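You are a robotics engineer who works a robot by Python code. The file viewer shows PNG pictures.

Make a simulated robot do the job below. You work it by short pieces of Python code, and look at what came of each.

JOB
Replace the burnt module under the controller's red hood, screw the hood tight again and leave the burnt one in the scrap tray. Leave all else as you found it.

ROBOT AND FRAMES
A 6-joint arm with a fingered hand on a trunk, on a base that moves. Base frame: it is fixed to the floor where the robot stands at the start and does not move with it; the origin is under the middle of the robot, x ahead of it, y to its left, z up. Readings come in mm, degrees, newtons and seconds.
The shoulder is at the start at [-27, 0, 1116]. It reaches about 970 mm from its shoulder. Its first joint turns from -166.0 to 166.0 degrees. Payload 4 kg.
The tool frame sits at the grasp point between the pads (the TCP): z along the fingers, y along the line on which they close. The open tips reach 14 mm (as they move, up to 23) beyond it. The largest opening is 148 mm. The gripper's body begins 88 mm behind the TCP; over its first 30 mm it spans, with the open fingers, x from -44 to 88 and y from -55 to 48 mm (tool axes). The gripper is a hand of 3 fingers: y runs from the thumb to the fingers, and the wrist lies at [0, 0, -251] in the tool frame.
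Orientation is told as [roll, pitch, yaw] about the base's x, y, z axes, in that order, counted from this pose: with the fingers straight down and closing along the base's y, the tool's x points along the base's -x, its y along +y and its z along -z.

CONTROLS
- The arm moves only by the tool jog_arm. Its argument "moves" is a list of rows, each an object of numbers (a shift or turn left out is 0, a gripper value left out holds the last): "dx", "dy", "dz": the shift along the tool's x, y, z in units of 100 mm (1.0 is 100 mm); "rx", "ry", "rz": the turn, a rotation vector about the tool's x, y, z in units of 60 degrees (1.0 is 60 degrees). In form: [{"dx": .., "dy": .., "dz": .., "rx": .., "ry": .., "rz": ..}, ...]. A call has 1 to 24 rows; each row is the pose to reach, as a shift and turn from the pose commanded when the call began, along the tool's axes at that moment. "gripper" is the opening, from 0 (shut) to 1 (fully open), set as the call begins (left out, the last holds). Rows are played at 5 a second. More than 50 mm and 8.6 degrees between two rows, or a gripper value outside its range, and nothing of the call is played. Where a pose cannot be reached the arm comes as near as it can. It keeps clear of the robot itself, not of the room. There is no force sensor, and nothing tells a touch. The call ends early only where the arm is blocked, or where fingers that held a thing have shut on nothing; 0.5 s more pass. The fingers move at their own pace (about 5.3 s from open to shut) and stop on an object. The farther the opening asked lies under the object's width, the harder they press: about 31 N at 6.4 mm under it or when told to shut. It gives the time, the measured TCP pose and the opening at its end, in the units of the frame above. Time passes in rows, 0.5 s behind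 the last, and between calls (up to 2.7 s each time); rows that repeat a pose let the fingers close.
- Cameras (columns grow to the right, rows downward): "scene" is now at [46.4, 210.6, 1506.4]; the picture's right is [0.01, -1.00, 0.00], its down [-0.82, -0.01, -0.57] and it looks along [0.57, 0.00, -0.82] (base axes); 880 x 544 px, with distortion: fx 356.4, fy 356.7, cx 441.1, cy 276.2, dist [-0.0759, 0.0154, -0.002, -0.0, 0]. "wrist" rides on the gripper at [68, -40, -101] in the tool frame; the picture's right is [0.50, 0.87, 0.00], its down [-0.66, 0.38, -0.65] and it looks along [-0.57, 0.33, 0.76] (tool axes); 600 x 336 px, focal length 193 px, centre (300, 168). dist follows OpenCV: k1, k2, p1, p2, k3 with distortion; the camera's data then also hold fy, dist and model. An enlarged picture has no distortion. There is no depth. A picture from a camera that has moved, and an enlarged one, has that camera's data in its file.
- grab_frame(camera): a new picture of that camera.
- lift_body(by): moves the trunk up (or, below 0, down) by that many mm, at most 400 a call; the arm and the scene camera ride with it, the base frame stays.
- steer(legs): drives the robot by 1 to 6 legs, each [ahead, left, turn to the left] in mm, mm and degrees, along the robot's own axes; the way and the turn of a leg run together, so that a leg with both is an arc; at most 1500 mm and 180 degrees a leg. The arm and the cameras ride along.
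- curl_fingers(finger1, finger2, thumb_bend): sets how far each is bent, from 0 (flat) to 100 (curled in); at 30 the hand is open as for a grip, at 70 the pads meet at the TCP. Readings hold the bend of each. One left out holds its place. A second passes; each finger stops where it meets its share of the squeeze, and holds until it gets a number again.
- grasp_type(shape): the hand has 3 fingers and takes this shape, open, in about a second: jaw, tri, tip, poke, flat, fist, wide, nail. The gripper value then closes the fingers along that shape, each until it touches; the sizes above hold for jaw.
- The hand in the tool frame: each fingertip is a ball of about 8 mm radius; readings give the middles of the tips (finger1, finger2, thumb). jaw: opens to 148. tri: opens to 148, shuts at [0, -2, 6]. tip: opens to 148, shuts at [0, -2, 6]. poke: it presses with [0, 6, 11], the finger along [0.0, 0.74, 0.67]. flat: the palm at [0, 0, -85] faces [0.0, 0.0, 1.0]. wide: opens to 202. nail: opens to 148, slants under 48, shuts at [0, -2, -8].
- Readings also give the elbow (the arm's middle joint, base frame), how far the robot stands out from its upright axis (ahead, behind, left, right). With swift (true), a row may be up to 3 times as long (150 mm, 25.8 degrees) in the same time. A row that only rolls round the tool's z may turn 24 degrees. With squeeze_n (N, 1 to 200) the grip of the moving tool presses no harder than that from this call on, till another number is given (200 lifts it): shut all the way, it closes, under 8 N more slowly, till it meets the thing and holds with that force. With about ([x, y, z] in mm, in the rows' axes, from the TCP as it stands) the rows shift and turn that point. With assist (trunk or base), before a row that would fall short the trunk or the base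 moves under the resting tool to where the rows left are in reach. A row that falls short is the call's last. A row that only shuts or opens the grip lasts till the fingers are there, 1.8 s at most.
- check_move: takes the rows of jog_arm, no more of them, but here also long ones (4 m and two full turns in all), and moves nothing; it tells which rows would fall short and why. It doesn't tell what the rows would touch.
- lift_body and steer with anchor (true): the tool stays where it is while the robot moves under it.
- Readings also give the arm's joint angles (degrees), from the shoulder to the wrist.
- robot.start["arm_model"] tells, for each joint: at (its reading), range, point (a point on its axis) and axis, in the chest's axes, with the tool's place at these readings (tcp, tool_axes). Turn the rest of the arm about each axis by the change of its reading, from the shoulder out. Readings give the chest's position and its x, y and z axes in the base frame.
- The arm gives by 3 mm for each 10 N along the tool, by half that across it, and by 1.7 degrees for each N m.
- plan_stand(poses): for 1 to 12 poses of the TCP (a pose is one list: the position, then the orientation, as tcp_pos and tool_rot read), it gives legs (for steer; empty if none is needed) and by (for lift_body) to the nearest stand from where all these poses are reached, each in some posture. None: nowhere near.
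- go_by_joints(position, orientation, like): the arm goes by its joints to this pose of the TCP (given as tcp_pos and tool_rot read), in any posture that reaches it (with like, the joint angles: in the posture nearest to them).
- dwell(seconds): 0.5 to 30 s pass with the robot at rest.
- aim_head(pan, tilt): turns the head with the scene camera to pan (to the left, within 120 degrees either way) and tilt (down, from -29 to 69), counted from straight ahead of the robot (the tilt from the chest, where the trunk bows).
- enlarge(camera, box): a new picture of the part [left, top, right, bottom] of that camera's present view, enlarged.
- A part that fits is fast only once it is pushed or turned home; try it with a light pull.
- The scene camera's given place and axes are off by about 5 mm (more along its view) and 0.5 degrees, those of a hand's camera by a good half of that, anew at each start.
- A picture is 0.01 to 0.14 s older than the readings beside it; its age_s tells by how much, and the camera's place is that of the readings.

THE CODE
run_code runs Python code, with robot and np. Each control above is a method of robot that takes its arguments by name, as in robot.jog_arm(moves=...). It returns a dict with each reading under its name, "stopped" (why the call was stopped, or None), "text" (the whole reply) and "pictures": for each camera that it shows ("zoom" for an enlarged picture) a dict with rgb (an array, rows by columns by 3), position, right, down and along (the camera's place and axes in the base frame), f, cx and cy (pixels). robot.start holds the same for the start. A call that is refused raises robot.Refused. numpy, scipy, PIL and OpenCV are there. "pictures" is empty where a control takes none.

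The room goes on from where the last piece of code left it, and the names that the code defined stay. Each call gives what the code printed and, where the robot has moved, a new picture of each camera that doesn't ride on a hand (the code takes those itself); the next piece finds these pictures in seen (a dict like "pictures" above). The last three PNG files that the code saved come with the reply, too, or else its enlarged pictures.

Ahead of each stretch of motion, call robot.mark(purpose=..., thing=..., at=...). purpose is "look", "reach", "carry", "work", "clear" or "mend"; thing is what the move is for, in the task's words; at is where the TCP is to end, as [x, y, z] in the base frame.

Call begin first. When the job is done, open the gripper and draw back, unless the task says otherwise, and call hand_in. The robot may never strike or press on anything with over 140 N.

Request:
begin()

```text
The code runs in /workdir/runs/start0.
clock: 0.0
tcp_pos: [419.8, 48.7, 998.0]
tool_rot: [-0.1, 0.1, 0.0]
width: 147.9
shape: jaw
bend: [30.0, 30.0, 30.0]
fingertips: [[71.0, 41.0, 5.9], [-70.9, 40.4, 5.5], [-1.4, -83.0, 6.3]]
joint angles: [-6.7, 12.6, 0.0, 111.6, -1.3, 47.8, -82.5]
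elbow: [139.7, 15.4, 1451.3]
trunk travel left (down, up): [-266.0, 50.0]
robot x, y, heading: [2.4, 0.0, -0.1]
stands out: [502.0, 284.0, 334.0, 260.0]
chest position: [-56.1, -0.2, 1120.7]
chest axes: [[0.99, 0.0, -0.1409], [0.0, 1.0, 0.0], [0.1409, 0.0, 0.99]]
head pan, tilt: [0.5, 55.6]
at 0 s; pictures: scene
```

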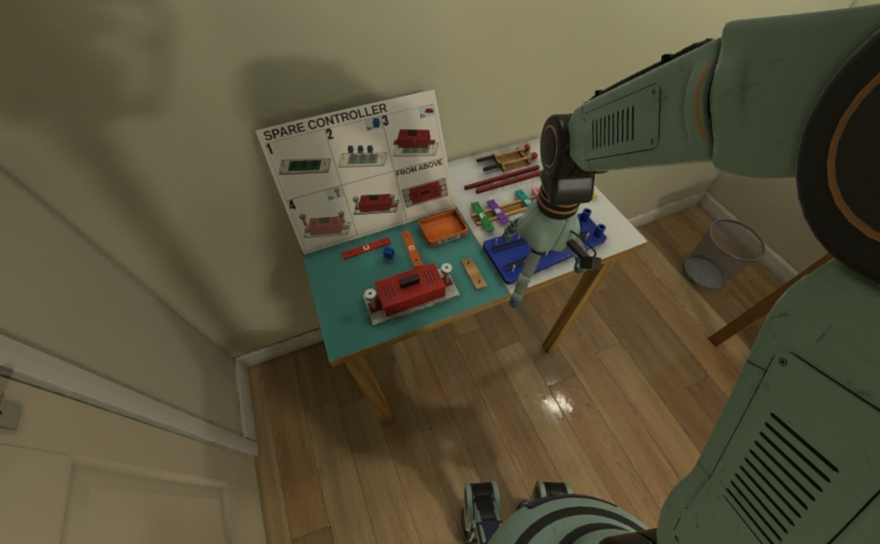

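```python
import pprint
pprint.pprint({k:v for k,v in robot.start.items() if k not in('pictures','text')})
from PIL import Image
def save(p,name):
    Image.fromarray(np.asarray(p['rgb']).astype('uint8')).save(name)
z1=robot.enlarge(camera='scene',box=[250,85,460,255]); save(z1['pictures']['zoom'],'a.png')
z2=robot.enlarge(camera='scene',box=[330,200,500,335]); save(z2['pictures']['zoom'],'b.png')
w=robot.grab_frame(camera='wrist'); save(w['pictures']['wrist'],'c.png')
print(z2['text'])
print({k:v for k,v in z2['pictures']['zoom'].items() if k!='rgb'}, z2['pictures']['zoom']['rgb'].shape)
print({k:v for k,v in w['pictures']['wrist'].items() if k!='rgb'})
```

```text
{'arm_model': {'at': [-6.69, 12.59, 0.0, 111.57, -1.27, 47.81, -82.52],
               'axis': [[0.0, 0.0, -1.0],
                        [-0.1165, 0.9932, 0.0],
                        [0.0, 0.0, 0.0],
                        [-0.1165, 0.9932, 0.0],
                        [0.8218, 0.0964, -0.5615],
                        [-0.1288, 0.9915, -0.0183],
                        [0.1408, 0.0, -0.99]],
               'point': [[30.0, 0.0, -167.5],
                         [30.0, 0.0, 0.0],
                         [54.3, 2.9, 109.6],
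                         [147.9, 13.8, 357.1],
                         [260.0, 27.0, 326.5],
                         [453.2, 49.6, 194.5],
                         [463.0, 49.6, 125.2]],
               'range': [[-164.0, 164.0],
                         [-84.0, 118.0],
                         [0.0, 0.0],
                         [2.0, 147.0],
                         [-164.0, 164.0],
                         [-115.0, 115.0],
                         [-172.0, 172.0]],
               'slides': [False, False, False, False, False, False, False],
               'tcp': [488.5, 49.6, -53.7],
               'tool_axes': [[-0.99, 0.0001, -0.1408],
                             [0.0001, 1.0, 0.0],
                             [0.1408, 0.0, -0.99]]},
 'bend': [30.0, 30.0, 30.0],
 'chest axes': [[0.99, 0.0, -0.1409], [0.0, 1.0, 0.0], [0.1409, 0.0, 0.99]],
 'chest position': [-56.1, -0.2, 1120.7],
 'clock': 0.0,
 'elbow': [139.7, 15.4, 1451.3],
 'fingertips': [[71.0, 41.0, 5.9], [-70.9, 40.4, 5.5], [-1.4, -83.0, 6.3]],
 'head pan, tilt': [0.5, 55.6],
 'joint angles': [-6.7, 12.6, 0.0, 111.6, -1.3, 47.8, -82.5],
 'robot x, y, heading': [2.4, 0.0, -0.1],
 'shape': 'jaw',
 'stands out': [502.0, 284.0, 334.0, 260.0],
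 'stopped': None,
 'tcp_pos': [419.8, 48.7, 998.0],
 'tool_rot': [-0.1, 0.1, 0.0],
 'trunk travel left (down, up)': [-266.0, 50.0],
 'width': 147.9}
3.98 times; it has an f, cx and cy of its own
{'position': array([  46.4,  210.6, 1506.4]), 'right': array([ 0.0085, -1.    ,  0.    ]), 'down': array([-0.8246, -0.007 , -0.5656]), 'along': array([ 0.5656,  0.0048, -0.8247]), 'f': 1418.8, 'cx': 545.4, 'cy': 305.5, 'age_s': 0.096} (542, 880, 3)
{'position': array([ 349.6,   10. , 1098.8]), 'right': array([-0.5006,  0.8657,  0.001 ]), 'down': array([0.6557, 0.3784, 0.6534]), 'along': array([ 0.5652,  0.3277, -0.7571]), 'f': 192.6, 'cx': 300.0, 'cy': 168.0, 'age_s': 0.091}
at 0 s; pictures: a.png, b.png, c.png
```

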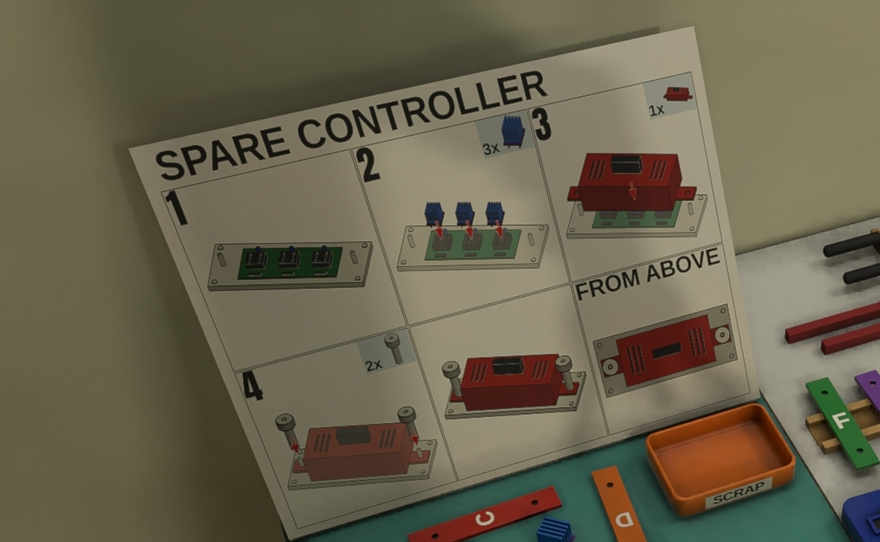

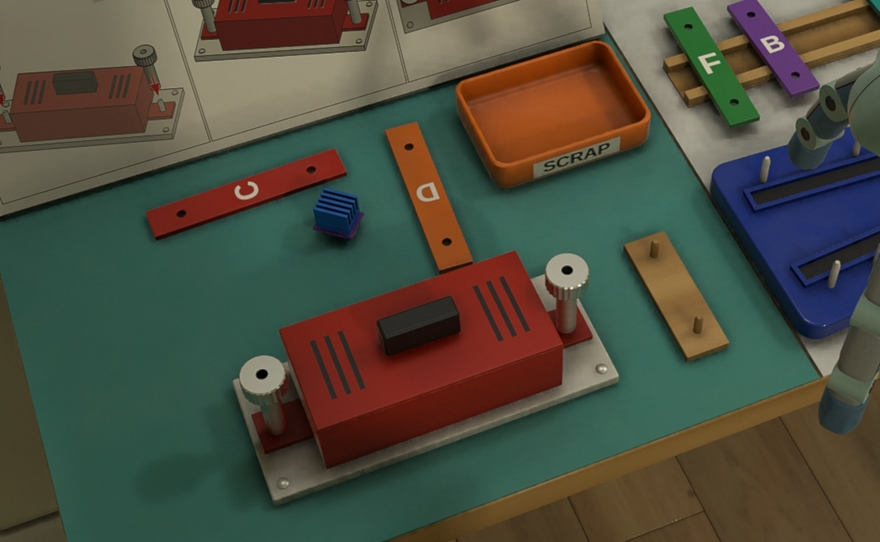

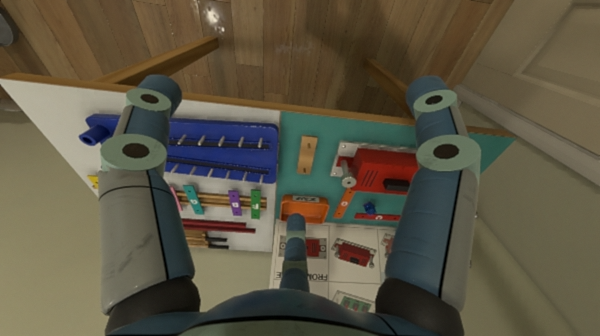

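```python
def zoom(box,name,cam='scene'):
    z=robot.enlarge(camera=cam,box=box)['pictures']['zoom']; save(z,name); return z
za=zoom([270,130,390,205],'a.png')
zb=zoom([285,175,405,250],'b.png')
zc=zoom([360,95,460,215],'c.png')
```

```text
at 0 s; pictures: a.png, b.png, c.png
```

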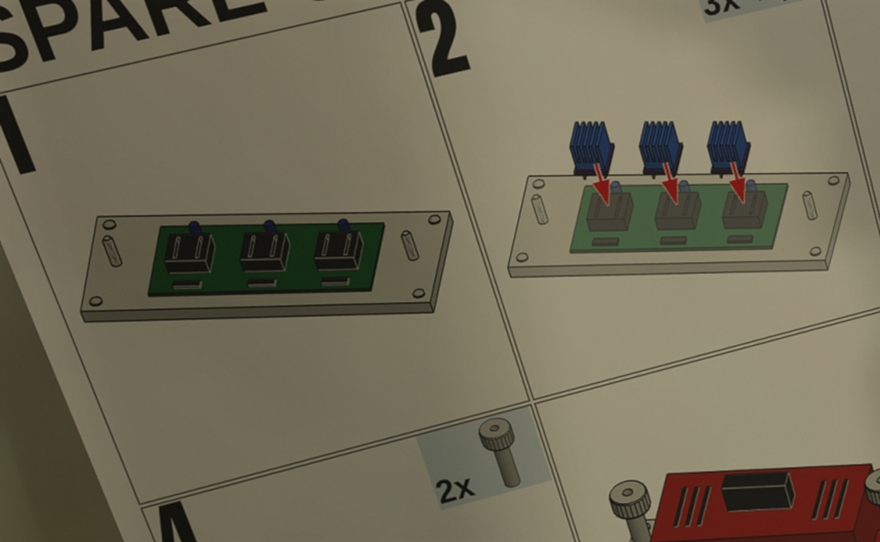

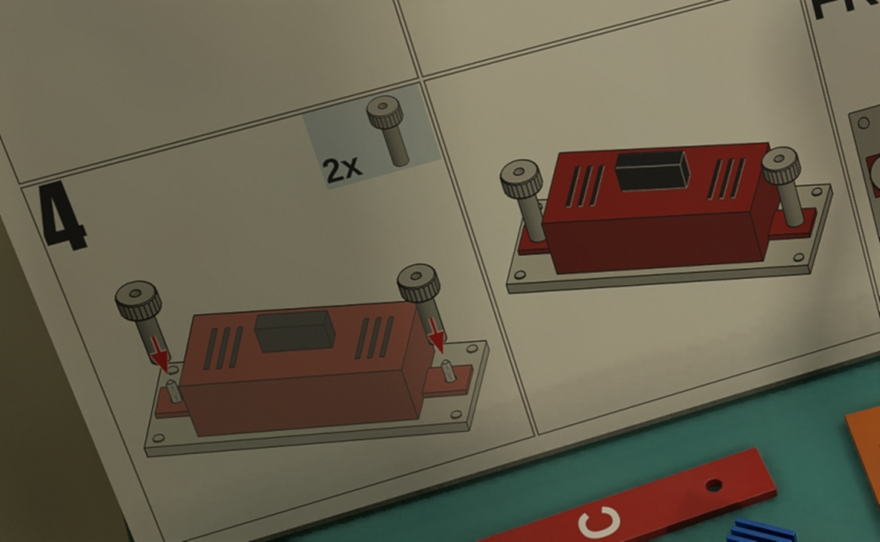

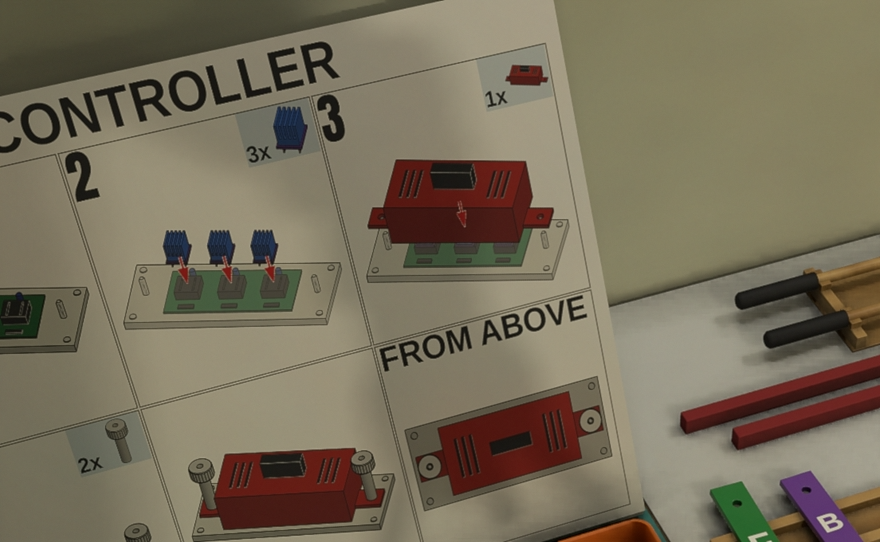

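```python
zA=zoom([355,250,470,330],'a.png')
zB=zoom([355,225,430,275],'b.png')
zC=zoom([270,120,430,230],'c.png','wrist')
for z in (zA,zB,zC): print({k:v for k,v in z.items() if k!='rgb'},z['rgb'].shape)
```

```text
{'position': array([  46.4,  210.6, 1506.4]), 'right': array([ 0.0085, -1.    ,  0.    ]), 'down': array([-0.8246, -0.007 , -0.5656]), 'along': array([ 0.5656,  0.0048, -0.8247]), 'f': 2402.3, 'cx': 634.4, 'cy': 176.9, 'age_s': 0.096} (542, 880, 3)
{'position': array([  46.4,  210.6, 1506.4]), 'right': array([ 0.0085, -1.    ,  0.    ]), 'down': array([-0.8246, -0.007 , -0.5656]), 'along': array([ 0.5656,  0.0048, -0.8247]), 'f': 3846.3, 'cx': 967.0, 'cy': 554.4, 'age_s': 0.096} (542, 880, 3)
{'position': array([ 349.6,   10. , 1098.8]), 'right': array([-0.5006,  0.8657,  0.001 ]), 'down': array([0.6557, 0.3784, 0.6534]), 'along': array([ 0.5652,  0.3277, -0.7571]), 'f': 588.2, 'cx': 147.3, 'cy': 146.6, 'age_s': 0.091} (336, 600, 3)
at 0 s; pictures: a.png, b.png, c.png
```

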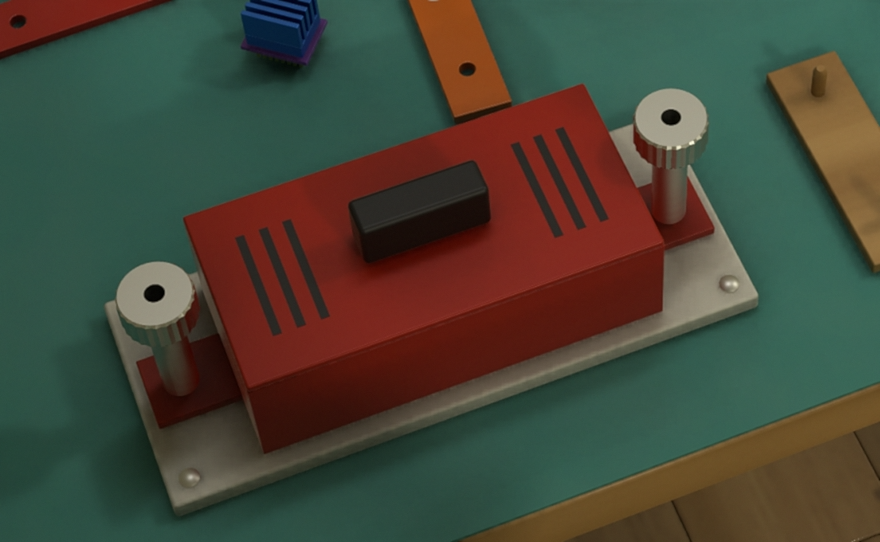

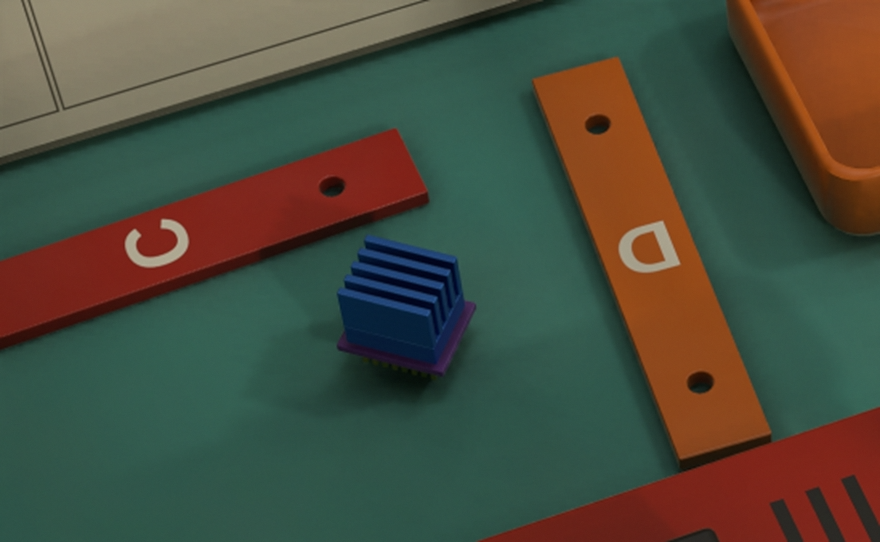

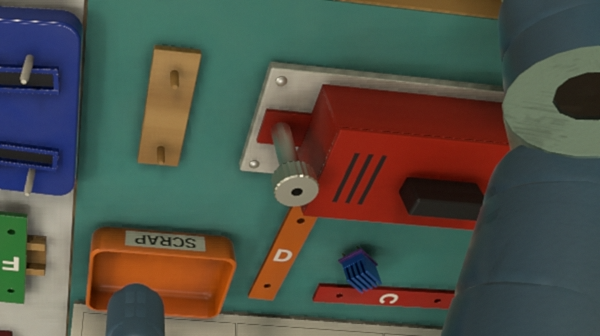

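```python
import cv2
from scipy.spatial.transform import Rotation as Rot
np.set_printoptions(precision=2,suppress=True,linewidth=160)
def ray(p,u,v):
    d=np.array(p['along'])+np.array(p['right'])*(u-p['cx'])/p['f']+np.array(p['down'])*(v-p['cy'])/p.get('fy',p['f'])
    return np.array(p['position'],float),d/np.linalg.norm(d)
def tri(*obs):
    A=np.zeros((3,3));b=np.zeros(3);rs=[]
    for p,u,v in obs:
        o,d=ray(p,u,v);M=np.eye(3)-np.outer(d,d);A+=M;b+=M@o;rs.append((o,M))
    x=np.linalg.solve(A,b)
    return x,[round(float(np.linalg.norm(M@(x-o))),2) for o,M in rs]
def onz(p,u,v,z):
    o,d=ray(p,u,v);return o+d*(z-o[2])/d[2]
def proj(p,X):
    d=np.array(X,float)-p['position'];z=d@p['along']
    return np.array([p['cx']+p['f']*(d@p['right'])/z,p['cy']+p['f']*(d@p['down'])/z]).T
Z2=z2['pictures']['zoom']
print('nutR',tri((zA,671,117),(zC,297,191)))
print('rivet',tri((zA,730,284),(zC,281,80)))
print('hood top far right',tri((zA,583,85),(zC,303,214)))
print('hood top near right',tri((zA,663,239),(zC,339,129)))
print('D hole near',tri((zB,700,381),(zC,300,220)))
print('D hole far',tri((zB,597,123),(zC,267,286)))
print('C hole',tri((zB,332,186),(zC,339,296)))
print('peg far top',tri((Z2,654,241),(zC,160,161)))
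print('peg near top',tri((Z2,699,318),(zC,175,85)))
print('plate corner',tri((zA,758,295),(zC,271,63)))
zD=zoom([440,245,510,300],'a.png')
zE=zoom([285,125,375,200],'b.png','wrist')
zF=zoom([290,200,540,380],'c.png')
```

```text
nutR (array([512.17, 202.45, 862.59]), [0.09, 0.09])
rivet (array([483.91, 181.36, 803.36]), [0.19, 0.19])
hood top far right (array([537.56, 232.37, 846.02]), [0.21, 0.21])
hood top near right (array([474.27, 204.83, 846.28]), [0.25, 0.25])
D hole near (array([579.56, 276.6 , 798.63]), [0.1, 0.1])
D hole far (array([657.08, 305.12, 799.37]), [0.18, 0.18])
C hole (array([636.8 , 367.04, 799.76]), [0.43, 0.43])
peg far top (array([571.85, 148.42, 810.54]), [0.29, 0.29])
peg near top (array([513.73, 124.03, 812.74]), [0.2, 0.2])
plate corner (array([480.27, 171.29, 799.72]), [1.53, 1.53])
at 0 s; pictures: a.png, b.png, c.png
```

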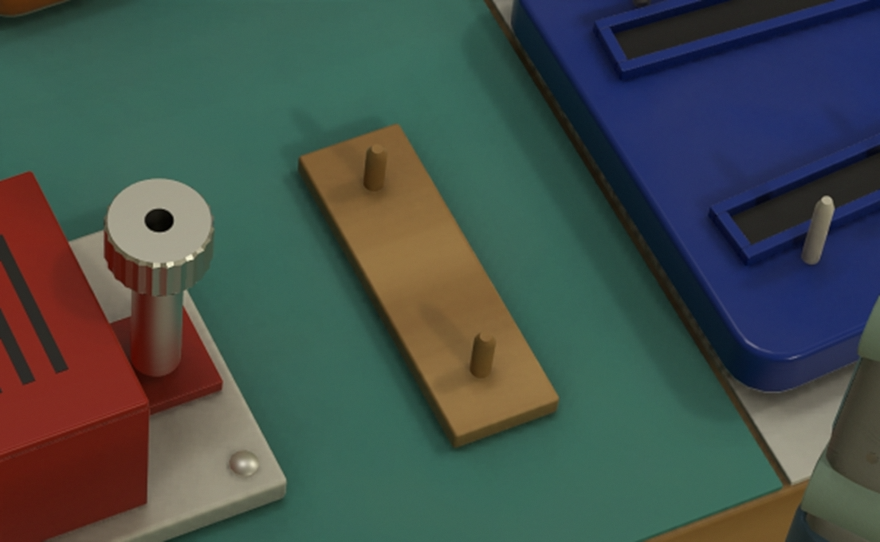

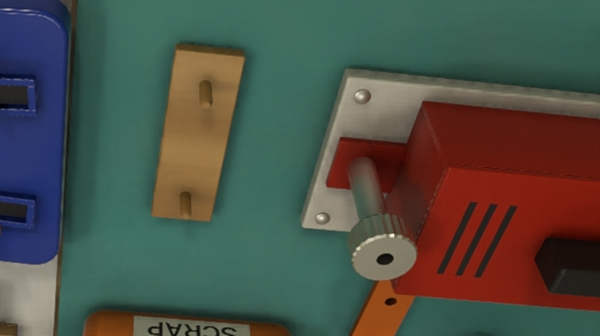

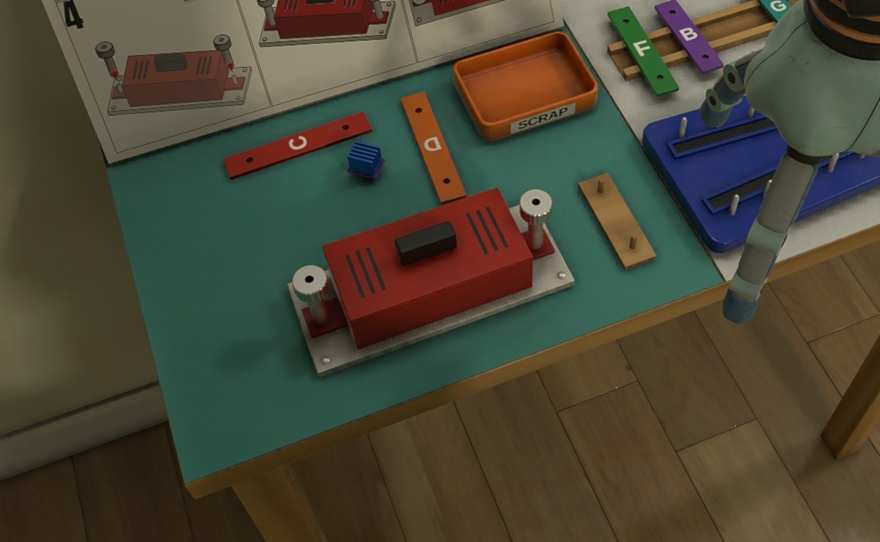

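```python
print('nutR',tri((zD,159,220),(zE,385.5,259.5)))
print('peg far top',tri((zD,376,149),(zE,185.5,215)))
print('peg near top',tri((zD,484,337),(zE,206.5,103)))
print('peg far base',tri((zD,374,183),(zE,186,196)))
print('peg near base',tri((zD,481,369),(zE,205.5,86)))
print('board corners',tri((zD,299,157),(zE,211,221)),tri((zD,399,125),(zE,152,216)),tri((zD,558,400),(zE,176,49)),tri((zD,455,436),(zE,245,56)))
nR=onz(zA,671,117,862.6); nL=onz(zA,154,293,862.6); print(nR,nL,np.linalg.norm(nR-nL),np.degrees(np.arctan2(*(nL-nR)[[1,0]])))
print('nut dia',np.linalg.norm(onz(zD,107,220,862.6)-onz(zD,212,220,862.6)), 'hole',np.linalg.norm(onz(zD,145,220,862.6)-onz(zD,174,220,862.6)))
print('shank',np.linalg.norm(onz(zD,132,355,806)-onz(zD,181,355,806)),'peg',np.linalg.norm(onz(zD,471,365,800)-onz(zD,493,365,800)))
for z in (862.6,850,848,846,806,804,802,800): print(z,proj(zD,[nR[0],nR[1],z]),proj(zD,[nR[0]-13,nR[1],z]),proj(zD,[nR[0]-6,nR[1],z]))
H=[onz(zA,*q,846.2) for q in [(184,217),(583,85),(663,239),(250,387)]];print(H,np.mean(H,0),np.linalg.norm(H[0]-H[1]),np.linalg.norm(H[2]-H[1]))
for z in (858,860,862,864): 
    K=[onz(zA,*q,z) for q in [(349,201),(476,160),(489,188),(362,231)]];print(z,np.mean(K,0),np.linalg.norm(K[0]-K[1]),np.linalg.norm(K[2]-K[1]))
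print('table',[onz(zF,*q,793) for q in [(186,484),(106,164),(726,281),(565,22)]])
print('C',[onz(zF,*q,799) for q in [(224,159),(231,176),(371,127),(365,112)]])
print('plate',[onz(zA,*q,800) for q in [(105,302),(176,508),(758,295)]])
print('tray',[onz(Z2,*q,815) for q in [(455,82),(608,38),(654,118),(497,170)]])
print('spare',onz(zB,400,275,820))
print(robot.start['text'])
```

```text
nutR (array([511.98, 202.42, 863.34]), [0.4, 0.4])
peg far top (array([569.99, 148.05, 813.02]), [0.03, 0.03])
peg near top (array([513.87, 124.23, 812.98]), [0.23, 0.23])
peg far base (array([568.58, 147.84, 801.22]), [0.23, 0.23])
peg near base (array([513.2, 124. , 801. ]), [0.25, 0.25])
board corners (array([576.79, 166.38, 800.57]), [0.04, 0.04]) (array([587.58, 140.78, 800.47]), [0.33, 0.33]) (array([505.91, 105.55, 798.19]), [0.06, 0.06]) (array([494.31, 130.95, 799.59]), [0.28, 0.28])
[512.05 202.45 862.6 ] [442.37 365.07 862.6 ] 176.92057944561503 113.19299115516395
nut dia 23.796753130348655 hole 6.572436578858198
shank 11.765234646449468 peg 5.3172920606128455
862.6 [158.82 220.01] [158.83 266.93] [158.82 241.56]
850 [158.13 252.17] [158.13 298.78] [158.13 273.58]
848 [158.02 257.2 ] [158.02 303.76] [158.02 278.59]
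846 [157.92 262.21] [157.91 308.72] [157.91 283.57]
806 [155.86 358.26] [155.84 403.78] [155.85 379.17]
804 [155.76 362.87] [155.74 408.33] [155.75 383.75]
802 [155.66 367.45] [155.64 412.87] [155.65 388.32]
800 [155.56 372.02] [155.54 417.39] [155.55 392.86]
[array([481.9, 362.7, 846.2]), array([537.16, 232.36, 846.2 ]), array([474.61, 204.87, 846.2 ]), array([418.07, 334.61, 846.2 ])] [477.94 283.63 846.2 ] 141.57301797537016 68.33043554565324
858 [483.42 284.34 858.  ] 43.797868833023294 12.064929973452362
860 [482.07 284.11 860.  ] 43.66277361762225 12.02771550715549
862 [480.72 283.88 862.  ] 43.527678402221156 11.990501040858543
864 [479.38 283.65 864.  ] 43.39258318682012 11.953286574561618
table [array([315.28, 447.85, 793.  ]), array([599.25, 569.89, 793.  ]), array([486.14,  50.64, 793.  ]), array([773.02, 173.9 , 793.  ])]
C [array([600.84, 467.51, 799.  ]), array([582.72, 458.57, 799.  ]), array([637.29, 345.31, 799.  ]), array([654.38, 352.11, 799.  ])]
plate [array([477.1 , 396.52, 800.  ]), array([398.82, 362.93, 800.  ]), array([481.84, 171.66, 800.  ])]
tray [array([699.6 , 276.04, 815.  ]), array([741.06, 174.01, 815.  ]), array([668.91, 145.31, 815.  ]), array([624.2 , 246.11, 815.  ])]
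spare [593.2  344.38 820.  ]
clock: 0.0
tcp_pos: [419.8, 48.7, 998.0]
tool_rot: [-0.1, 0.1, 0.0]
width: 147.9
shape: jaw
bend: [30.0, 30.0, 30.0]
fingertips: [[71.0, 41.0, 5.9], [-70.9, 40.4, 5.5], [-1.4, -83.0, 6.3]]
joint angles: [-6.7, 12.6, 0.0, 111.6, -1.3, 47.8, -82.5]
elbow: [139.7, 15.4, 1451.3]
trunk travel left (down, up): [-266.0, 50.0]
robot x, y, heading: [2.4, 0.0, -0.1]
stands out: [502.0, 284.0, 334.0, 260.0]
chest position: [-56.1, -0.2, 1120.7]
chest axes: [[0.99, 0.0, -0.1409], [0.0, 1.0, 0.0], [0.1409, 0.0, 0.99]]
head pan, tilt: [0.5, 55.6]
at 0 s; pictures: none, as the robot has not moved
```

```python
poses=[[512,202,866,0,0,0],[442,365,866,0,0,0],[570,148,866,0,0,0],[593,344,820,0,0,0],[683,210,820,0,0,0],[683,210,900,0,0,0],[506,470,860,0,0,0]]
r=robot.plan_stand(poses=poses);print(r['text'])
S=robot.start['pictures']['scene'];print({k:v for k,v in S.items() if k!='rgb'})
def undist(p,u,v):
    K=np.array([[p['f'],0,p['cx']],[0,p['fy'],p['cy']],[0,0,1]])
    return cv2.undistortPoints(np.array([[[u,v]]],float),K,np.array(p['dist'],float),P=K)[0,0]
for n,q in dict(corner=(250,367),leftwall=(259,455),leftwall2=(263,540),backwall=(700,205),legL=(388,420),legR=(548,350),foot=(482,484)).items():
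    print(n,onz(S,*undist(S,*q),0 if n!='foot' else 80))
R0=np.diag([-1.,1,-1])
def Rof(rpy): return Rot.from_euler('xyz',rpy,degrees=True).as_matrix()@R0
for p in poses:
    d=R0.T@(np.array(p[:3])-np.array(robot.start['tcp_pos']))/100
    print(p,robot.check_move(moves=[dict(dx=d[0],dy=d[1],dz=d[2])])['text'])
```

```text
legs: [[150.0, 75.0, 0.0]]
by: 0.0
{'position': array([  46.4,  210.6, 1506.4]), 'right': array([ 0.01, -1.  ,  0.  ]), 'down': array([-0.82, -0.01, -0.57]), 'along': array([ 0.57,  0.  , -0.82]), 'f': 356.4, 'cx': 441.1, 'cy': 276.2, 'fy': 356.7, 'dist': array([-0.08,  0.02, -0.  , -0.  ,  0.  ]), 'model': 'radial', 'age_s': 0.096}
corner [ 579.69 1068.41   -0.  ]
leftwall [220.83 927.31   0.  ]
leftwall2 [-58.74 839.56   0.  ]
backwall [ 1626.48 -1386.62     0.  ]
legL [369.06 429.14   0.  ]
legR [ 678.04 -268.4     0.  ]
foot [133.88  66.6   80.  ]
[512, 202, 866, 0, 0, 0] every row is in reach
fingertips at the last pose, as now bent (base frame): [[441.0, 244.0, 860.0], [583.0, 244.0, 860.0], [512.0, 121.0, 860.0]]
[442, 365, 866, 0, 0, 0] every row is in reach
fingertips at the last pose, as now bent (base frame): [[371.0, 407.0, 860.0], [513.0, 407.0, 860.0], [442.0, 284.0, 860.0]]
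[570, 148, 866, 0, 0, 0] every row is in reach
fingertips at the last pose, as now bent (base frame): [[499.0, 190.0, 860.0], [641.0, 190.0, 860.0], [570.0, 67.0, 860.0]]
[593, 344, 820, 0, 0, 0] every row is in reach
fingertips at the last pose, as now bent (base frame): [[522.0, 386.0, 814.0], [664.0, 386.0, 814.0], [593.0, 263.0, 814.0]]
[683, 210, 820, 0, 0, 0] would fall short: row 1 (row 1: the arm is stretched; short by 20.0 mm and 0.0 degrees; no clear posture reaches the last pose from here; it does with the base 100.0 mm ahead and 0.0 to the left; it does with the tool turned by [21.0, -21.0, 0.0] degrees about the base axes; with assist the robot looks for a place from which the rows are in reach)
fingertips at the last pose, as now bent (base frame): [[612.0, 252.0, 814.0], [754.0, 252.0, 814.0], [683.0, 129.0, 814.0]]
[683, 210, 900, 0, 0, 0] would fall short: row 1 (row 1: the arm is stretched; short by 20.0 mm and 0.0 degrees; the last pose is in reach with the trunk moved by 50.0 mm; with assist the robot looks for a place from which the rows are in reach)
fingertips at the last pose, as now bent (base frame): [[612.0, 252.0, 894.0], [754.0, 252.0, 894.0], [683.0, 129.0, 894.0]]
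[506, 470, 860, 0, 0, 0] every row is in reach
fingertips at the last pose, as now bent (base frame): [[435.0, 512.0, 854.0], [577.0, 512.0, 854.0], [506.0, 389.0, 854.0]]
at 0 s; pictures: scene
```

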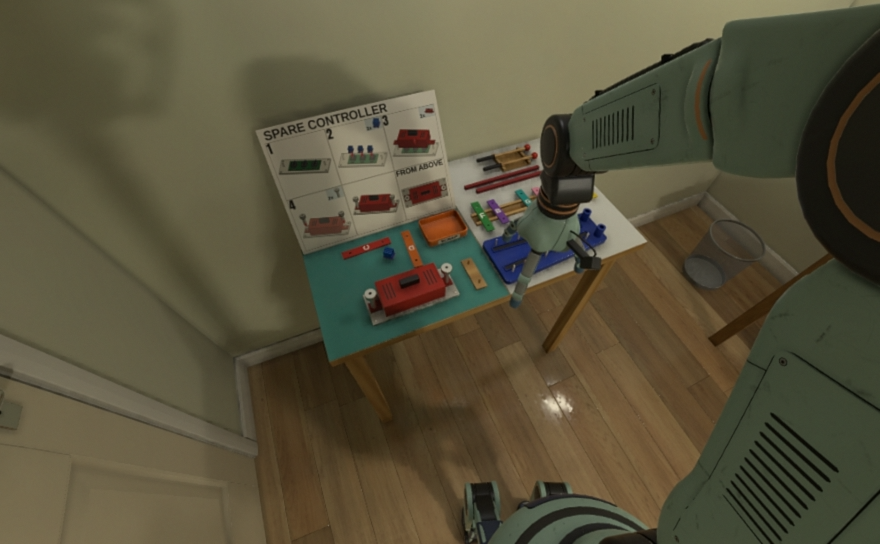

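```python
robot.mark(purpose='reach',thing='left thumb nut of the red hood',at=[413,329,998])
st=robot.steer(legs=[[70,109,23]])
print(st['text'])
print({k:v for k,v in st['pictures'].get('scene',{}).items() if k!='rgb'})
```

```text
clock: 1.8
tcp_pos: [413.5, 327.5, 998.5]
tool_rot: [0.1, 0.0, 22.9]
width: 147.9
shape: jaw
bend: [30.0, 30.0, 30.0]
fingertips: [[71.0, 41.0, 5.9], [-70.9, 40.4, 5.5], [-1.4, -83.0, 6.3]]
joint angles: [-6.7, 12.6, 0.0, 111.6, -1.3, 47.8, -82.5]
elbow: [167.8, 187.4, 1454.3]
trunk travel left (down, up): [-266.0, 51.0]
robot x, y, heading: [42.5, 119.7, 22.9]
stands out: [502.0, 284.0, 333.0, 260.0]
chest position: [-6.5, 96.1, 1121.0]
chest axes: [[0.912, 0.3854, -0.1406], [-0.3893, 0.9211, 0.0005], [0.1297, 0.0543, 0.9901]]
head pan, tilt: [0.5, 55.6]
{}
at 2 s; pictures: scene
```

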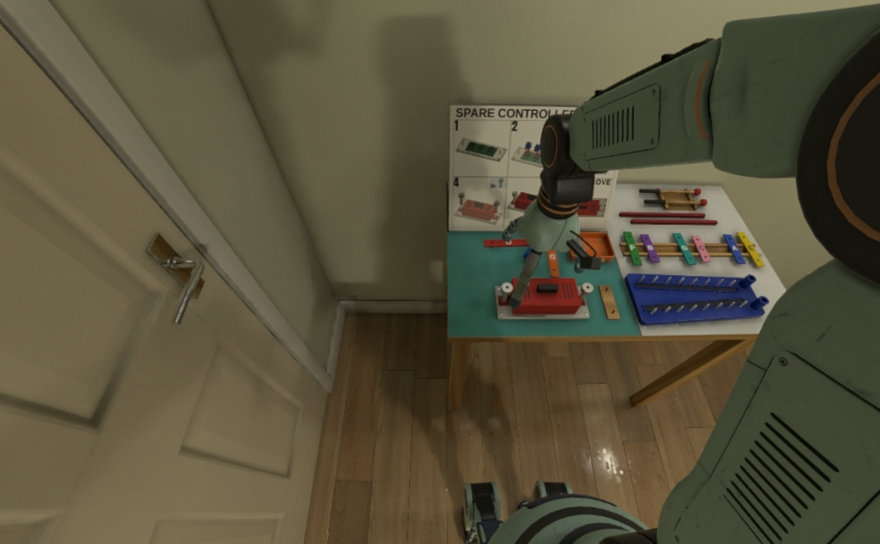

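```python
def projfull(p,X):
    d=np.array(X,float)-p['position'];z=d@p['along'];x=(d@p['right'])/z;y=(d@p['down'])/z
    if 'dist' in p:
        k1,k2,p1,p2,k3=p['dist'];r2=x*x+y*y;k=1+k1*r2+k2*r2*r2
        x,y=x*k+2*p1*x*y+p2*(r2+2*x*x),y*k+p1*(r2+2*y*y)+2*p2*x*y
    return np.array([p['cx']+p['f']*x,p['cy']+p.get('fy',p['f'])*y])
def look(cam,X,name=None,w=None):
    g=robot.grab_frame(camera=cam);p=g['pictures'][cam]
    Hh,W=p['rgb'].shape[:2]
    w=w or W/6; h=w*Hh/W
    u,v=projfull(p,X);u=np.clip(u,w/2,W-w/2);v=np.clip(v,h/2,Hh-h/2)
    z=robot.enlarge(camera=cam,box=[int(u-w/2),int(v-h/2),int(u+w/2),int(v+h/2)])['pictures']['zoom']
    z['tcp']=np.array(st['tcp_pos']);z['rot']=np.array(st['tool_rot']);z['cam']=cam
    if name: save(z,name)
    return z
s1=look('scene',[490,260,830],'a.png',w=140)
w1=look('wrist',[442,365,840],'b.png')
w2=look('wrist',[525,170,830],'c.png',w=150)
print(robot.grab_frame(camera='wrist').keys())
for p in (s1,w1,w2): print(p['position'],p['f'],proj(p,nL),proj(p,nR))
```

```text
dict_keys(['stopped', 'text', 'taken', 'pictures'])
[   7.   330.  1506.5] 2171.5 [132.83 228.1 ] [635.58 229.41]
[ 364.5  263.5 1098.1] 1155.5 [302.54 215.43] [-567.01 -229.12]
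[ 364.5  263.5 1098.1] 770.3 [953.69 503.63] [374.02 207.27]
at 2 s; pictures: a.png, b.png, c.png
```

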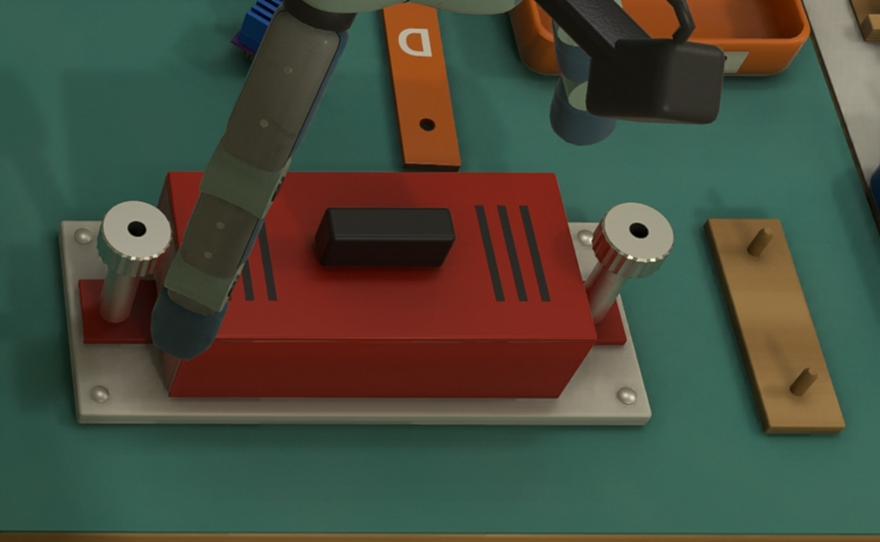

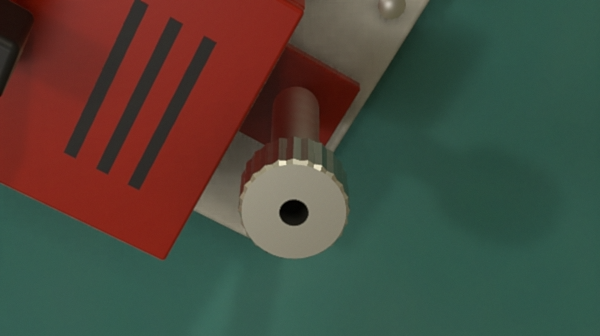

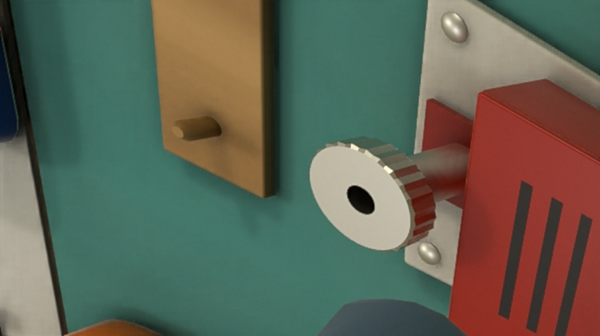

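```python
def darkc(p,u,v,r=25,thr=None):
    g=cv2.cvtColor(np.asarray(p['rgb']).astype('uint8'),cv2.COLOR_RGB2GRAY).astype(float)
    u0,v0=max(int(u-r),0),max(int(v-r),0);s=g[v0:int(v+r),u0:int(u+r)]
    thr=thr or (s.min()+np.percentile(s,80))/2
    n,l,stt,c=cv2.connectedComponentsWithStats((s<thr).astype('uint8'))
    i=1+np.argmin([np.hypot(c[j,0]+u0-u,c[j,1]+v0-v)+(1e3 if stt[j,4]<20 else 0) for j in range(1,n)])
    return (p,c[i,0]+u0+.5,c[i,1]+v0+.5)
oL=[darkc(zA,154,293),darkc(s1,137,229),darkc(w1,294,212)]
oR=[darkc(zA,671,117),darkc(zE,385,259,18),darkc(s1,639,230),darkc(w2,361,199)]
print([o[1:] for o in oL+oR])
print('L',tri(*oL[1:]),tri(*oL))
print('R',tri(*oR[:2]),tri(*oR[2:]),tri(*oR),tri(oR[1],oR[3]))
print('pegfar',tri((s1,766,232),(w2,177,131)))
def rows_from(P0,Rc,poses):
    out=[]
    for P,Rm in poses:
        d=Rc.T@(np.array(P,float)-P0)/100;rv=Rot.from_matrix(Rc.T@Rm).as_rotvec(degrees=True)/60
        out.append(dict(dx=d[0],dy=d[1],dz=d[2],rx=rv[0],ry=rv[1],rz=rv[2]))
    return out
P0=np.array(st['tcp_pos']);Rc=Rof(st['tool_rot'])
for p in poses: print(p,robot.check_move(moves=rows_from(P0,Rc,[(p[:3],Rc)]))['text'].split('\n')[0])
g=robot.grab_frame(camera='wrist')['pictures']['wrist'];save(g,'a.png')
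```

```text
[(np.float64(154.40877192982455), np.float64(293.4263157894737)), (np.float64(137.0), np.float64(229.0)), (np.float64(293.8384879725086), np.float64(212.7680412371134)), (np.float64(671.0473251028807), np.float64(117.2201646090535)), (np.float64(385.0793103448276), np.float64(259.36206896551727)), (np.float64(638.9532710280374), np.float64(230.5981308411215)), (np.float64(360.8351851851852), np.float64(199.91666666666666))]
L (array([443.82, 363.8 , 861.15]), [0.22, 0.22]) (array([443.8 , 364.41, 860.72]), [1.06, 0.73, 0.42])
R (array([512.16, 202.45, 863.05]), [0.43, 0.43]) (array([511.71, 200.71, 863.88]), [0.92, 0.92]) (array([511.01, 201.38, 864.78]), [1.19, 0.47, 0.6, 1.32]) (array([510.9 , 200.42, 865.87]), [0.14, 0.14])
pegfar (array([558.52, 150.44, 828.1 ]), [1.16, 1.16])
[512, 202, 866, 0, 0, 0] every row is in reach
[442, 365, 866, 0, 0, 0] every row is in reach
[570, 148, 866, 0, 0, 0] every row is in reach
[593, 344, 820, 0, 0, 0] every row is in reach
[683, 210, 820, 0, 0, 0] every row is in reach
[683, 210, 900, 0, 0, 0] every row is in reach
[506, 470, 860, 0, 0, 0] every row is in reach
at 2 s; pictures: scene, a.png
```

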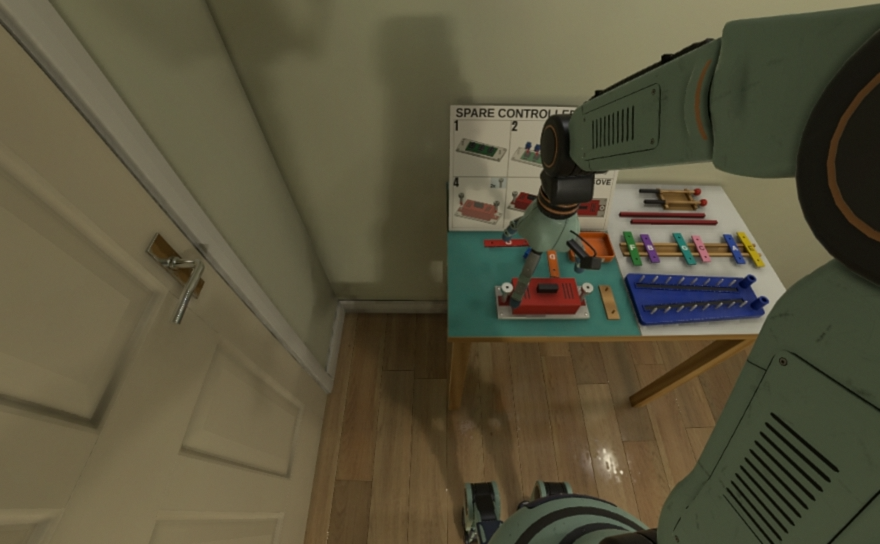

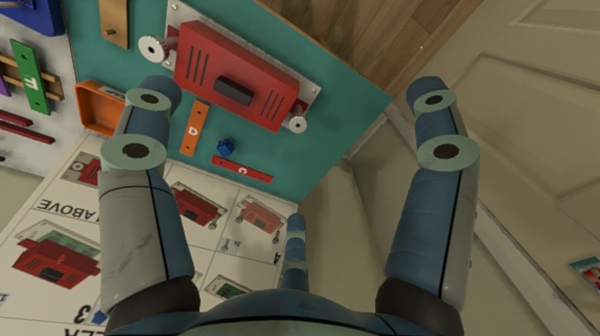

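```python
CMD=dict(P=np.array(st['tcp_pos'],float),yaw=22.9)
LOG=[]
def Ry(yaw): return Rof([0,0,yaw])
def mkrows(path):
    Rc=Ry(CMD['yaw']);out=[]
    for P,y in path:
        d=Rc.T@(np.array(P,float)-CMD['P'])/100
        out.append(dict(dx=float(d[0]),dy=float(d[1]),dz=float(d[2]),rz=float(-(y-CMD['yaw'])/60)))
    return out
def brief():
    print('t',st['clock'],'stopped',st['stopped'],'| cmd',CMD['P'],round(CMD['yaw'],1),'| tcp',st['tcp_pos'],st['tool_rot'],'err',np.array(st['tcp_pos'])-CMD['P'],'w',st['width'],'\n   tips',st['fingertips'],'bend',st['bend'],'J',st['joint angles'])
def play(path,width=None,**kw):
    global st
    assert len(path)<=24,len(path)
    if width is not None: kw['gripper']=float(np.clip(width/148,0,1))
    st=robot.jog_arm(moves=mkrows(path),**kw)
    CMD['P']=np.array(path[-1][0],float);CMD['yaw']=path[-1][1]
    LOG.append((CMD['P'].copy(),CMD['yaw'],{k:v for k,v in st.items() if k!='pictures'}))
    brief()
    if st['stopped']: print(st['text'])
    return st
def line(P1,y1=None,P0=None,y0=None,step=40,n=None,astep=8.4):
    P0=CMD['P'] if P0 is None else np.array(P0,float);y0=CMD['yaw'] if y0 is None else y0
    y1=y0 if y1 is None else y1;P1=np.array(P1,float)
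    n=n or int(max(1,np.ceil(np.linalg.norm(P1-P0)/step),np.ceil(abs(y1-y0)/astep)))
    return [(P0+(P1-P0)*i/n,y0+(y1-y0)*i/n) for i in range(1,n+1)]
robot.mark(purpose='reach',thing='left thumb nut of the red hood',at=[444,364,868])
play(line([432,350,950],-100),width=44)
print(st['text'],st['pictures'].keys())
w3=look('wrist',[444,364,862],'a.png')
w3f=robot.grab_frame(camera='wrist')['pictures']['wrist'];save(w3f,'b.png')
```

```text
t 5.1 stopped None | cmd [432. 350. 950.] -100.0 | tcp [432.7, 349.6, 949.6] [0.1, -0.2, -99.9] err [ 0.7 -0.4 -0.4] w 43.2 
   tips [[26.0, 15.8, 5.8], [-26.2, 15.1, 5.9], [0.3, -30.1, 5.7]] bend [58.0, 58.0, 59.0] J [-8.0, 20.5, 0.0, 108.2, -2.0, 43.3, 42.2]
clock: 5.1
tcp_pos: [432.7, 349.6, 949.6]
tool_rot: [0.1, -0.2, -99.9]
width: 43.2
shape: jaw
bend: [58.0, 58.0, 59.0]
fingertips: [[26.0, 15.8, 5.8], [-26.2, 15.1, 5.9], [0.3, -30.1, 5.7]]
joint angles: [-8.0, 20.5, 0.0, 108.2, -2.0, 43.3, 42.2]
elbow: [205.0, 211.6, 1427.6]
joints allow a turn about the tool's z of: [130.0, -210.0]
trunk travel left (down, up): [-266.0, 51.0]
robot x, y, heading: [42.7, 120.2, 22.9]
stands out: [511.0, 284.0, 334.0, 260.0]
chest position: [-4.9, 97.1, 1119.9]
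chest axes: [[0.9118, 0.3858, -0.1409], [-0.3897, 0.921, 0.0], [0.1298, 0.0549, 0.99]]
head pan, tilt: [0.5, 55.6] dict_keys([])
at 5 s; pictures: scene, a.png, b.png
```

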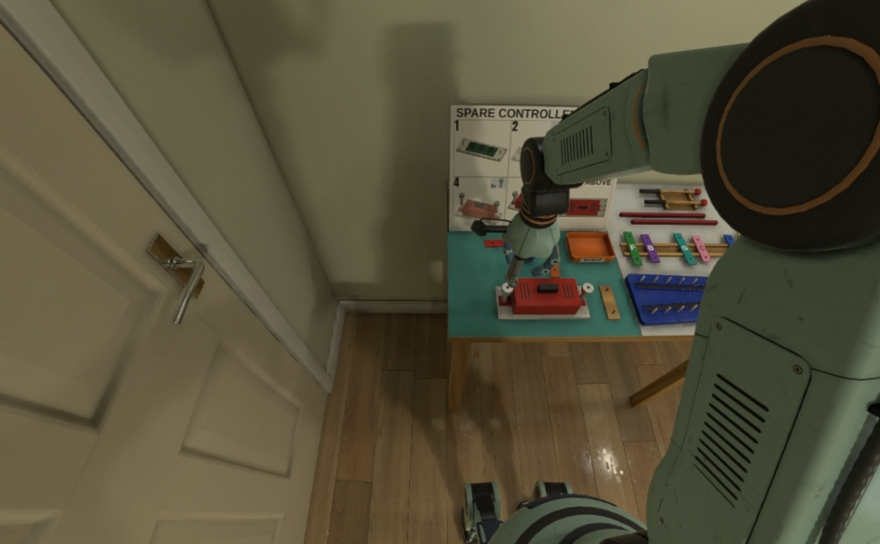

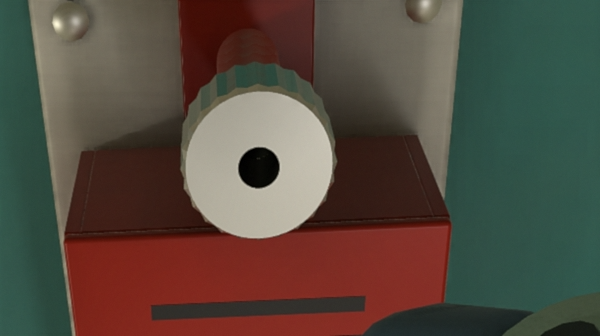

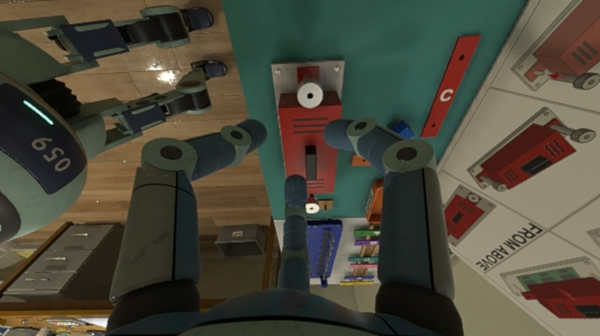

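```python
oL.append(darkc(w3,259,167,32))
w3r=look('wrist',[512,202,862],'b.png')
x,e=tri(*oL[1:]);print(x,e,tri(*oL[2:]))
play(line([x[0],x[1],893],-224))
w4=look('wrist',[444,364,862],'a.png',w=120)
s2=look('scene',[444,364,862],'c.png')
```

```text
[439.56 362.84 866.1 ] [0.79, 2.9, 3.24] (array([439.5 , 362.54, 865.25]), [3.03, 3.03])
t 8.5 stopped None | cmd [439.56 362.84 893.  ] -224.0 | tcp [439.0, 361.1, 893.1] [0.1, 0.0, 135.7] err [-0.56 -1.74  0.1 ] w 43.2 
   tips [[26.0, 15.8, 5.8], [-26.2, 15.1, 5.9], [0.3, -30.1, 5.7]] bend [58.0, 58.0, 59.0] J [-8.5, 28.0, 0.0, 106.9, -1.9, 37.2, 167.2]
at 8 s; pictures: scene, b.png, a.png, c.png
```

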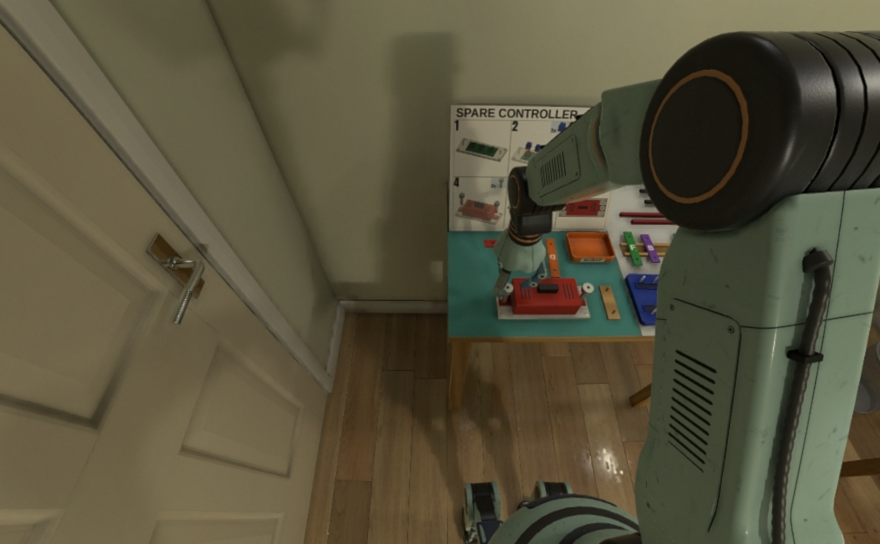

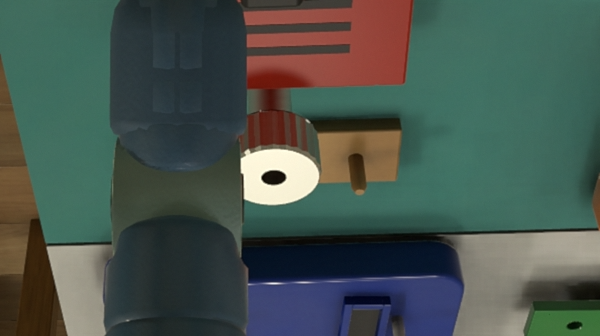

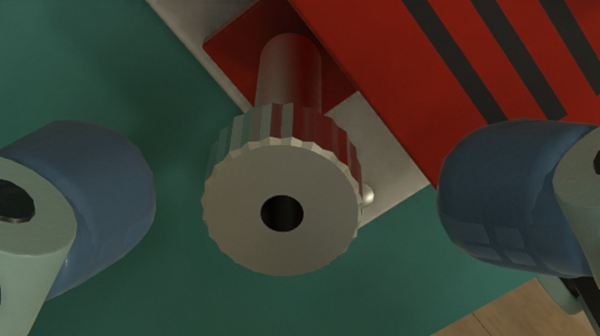

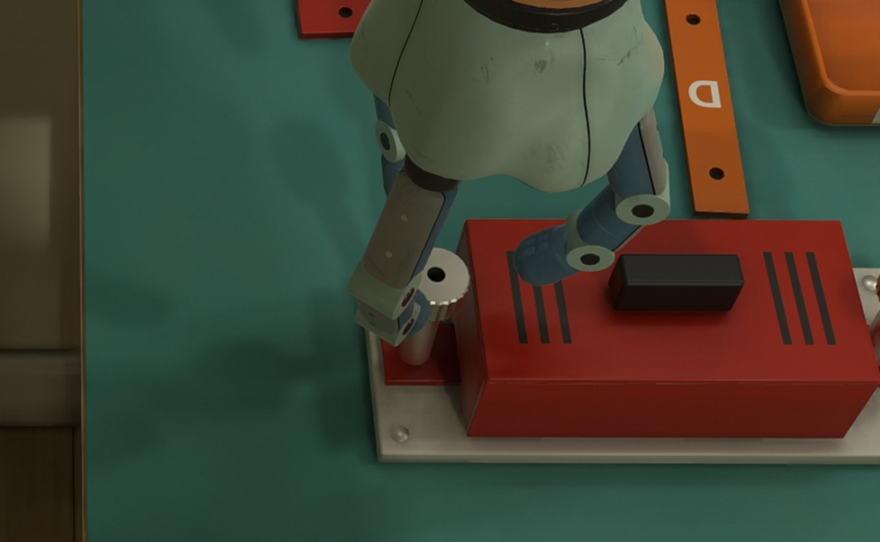

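```python
w4b=look('wrist',[512,202,862],'a.png')
w4c=look('wrist',[420,350,810],'b.png',w=160)
w4f=robot.grab_frame(camera='wrist')['pictures']['wrist'];save(w4f,'c.png')
Rm=Rof(st['tool_rot']);T=np.array(st['tcp_pos'])
for t in st['fingertips']: print(proj(w4,T+Rm@np.array(t)))
print(Rm.T@(w4['position']-T),Rm.T@w4['right'],Rm.T@w4['along'],w4['f'])
print(st['text'])
```

```text
[542.48 196.1 ]
[330.46 443.48]
[128.38 192.04]
[  67.25  -40.58 -100.97] [0.5  0.87 0.  ] [-0.57  0.33  0.76] 962.9
clock: 8.5
tcp_pos: [439.0, 361.1, 893.1]
tool_rot: [0.1, 0.0, 135.7]
width: 43.2
shape: jaw
bend: [58.0, 58.0, 59.0]
fingertips: [[26.0, 15.8, 5.8], [-26.2, 15.1, 5.9], [0.3, -30.1, 5.7]]
joint angles: [-8.5, 28.0, 0.0, 106.9, -1.9, 37.2, 167.2]
elbow: [239.7, 231.4, 1392.9]
joints allow a turn about the tool's z of: [0.0, -340.0]
trunk travel left (down, up): [-266.0, 51.0]
robot x, y, heading: [42.7, 120.2, 22.9]
stands out: [546.0, 284.0, 334.0, 260.0]
chest position: [-5.0, 97.1, 1119.9]
chest axes: [[0.9118, 0.3858, -0.1409], [-0.3897, 0.921, 0.0], [0.1298, 0.0549, 0.99]]
head pan, tilt: [0.5, 55.6]
at 8 s; pictures: a.png, b.png, c.png
```

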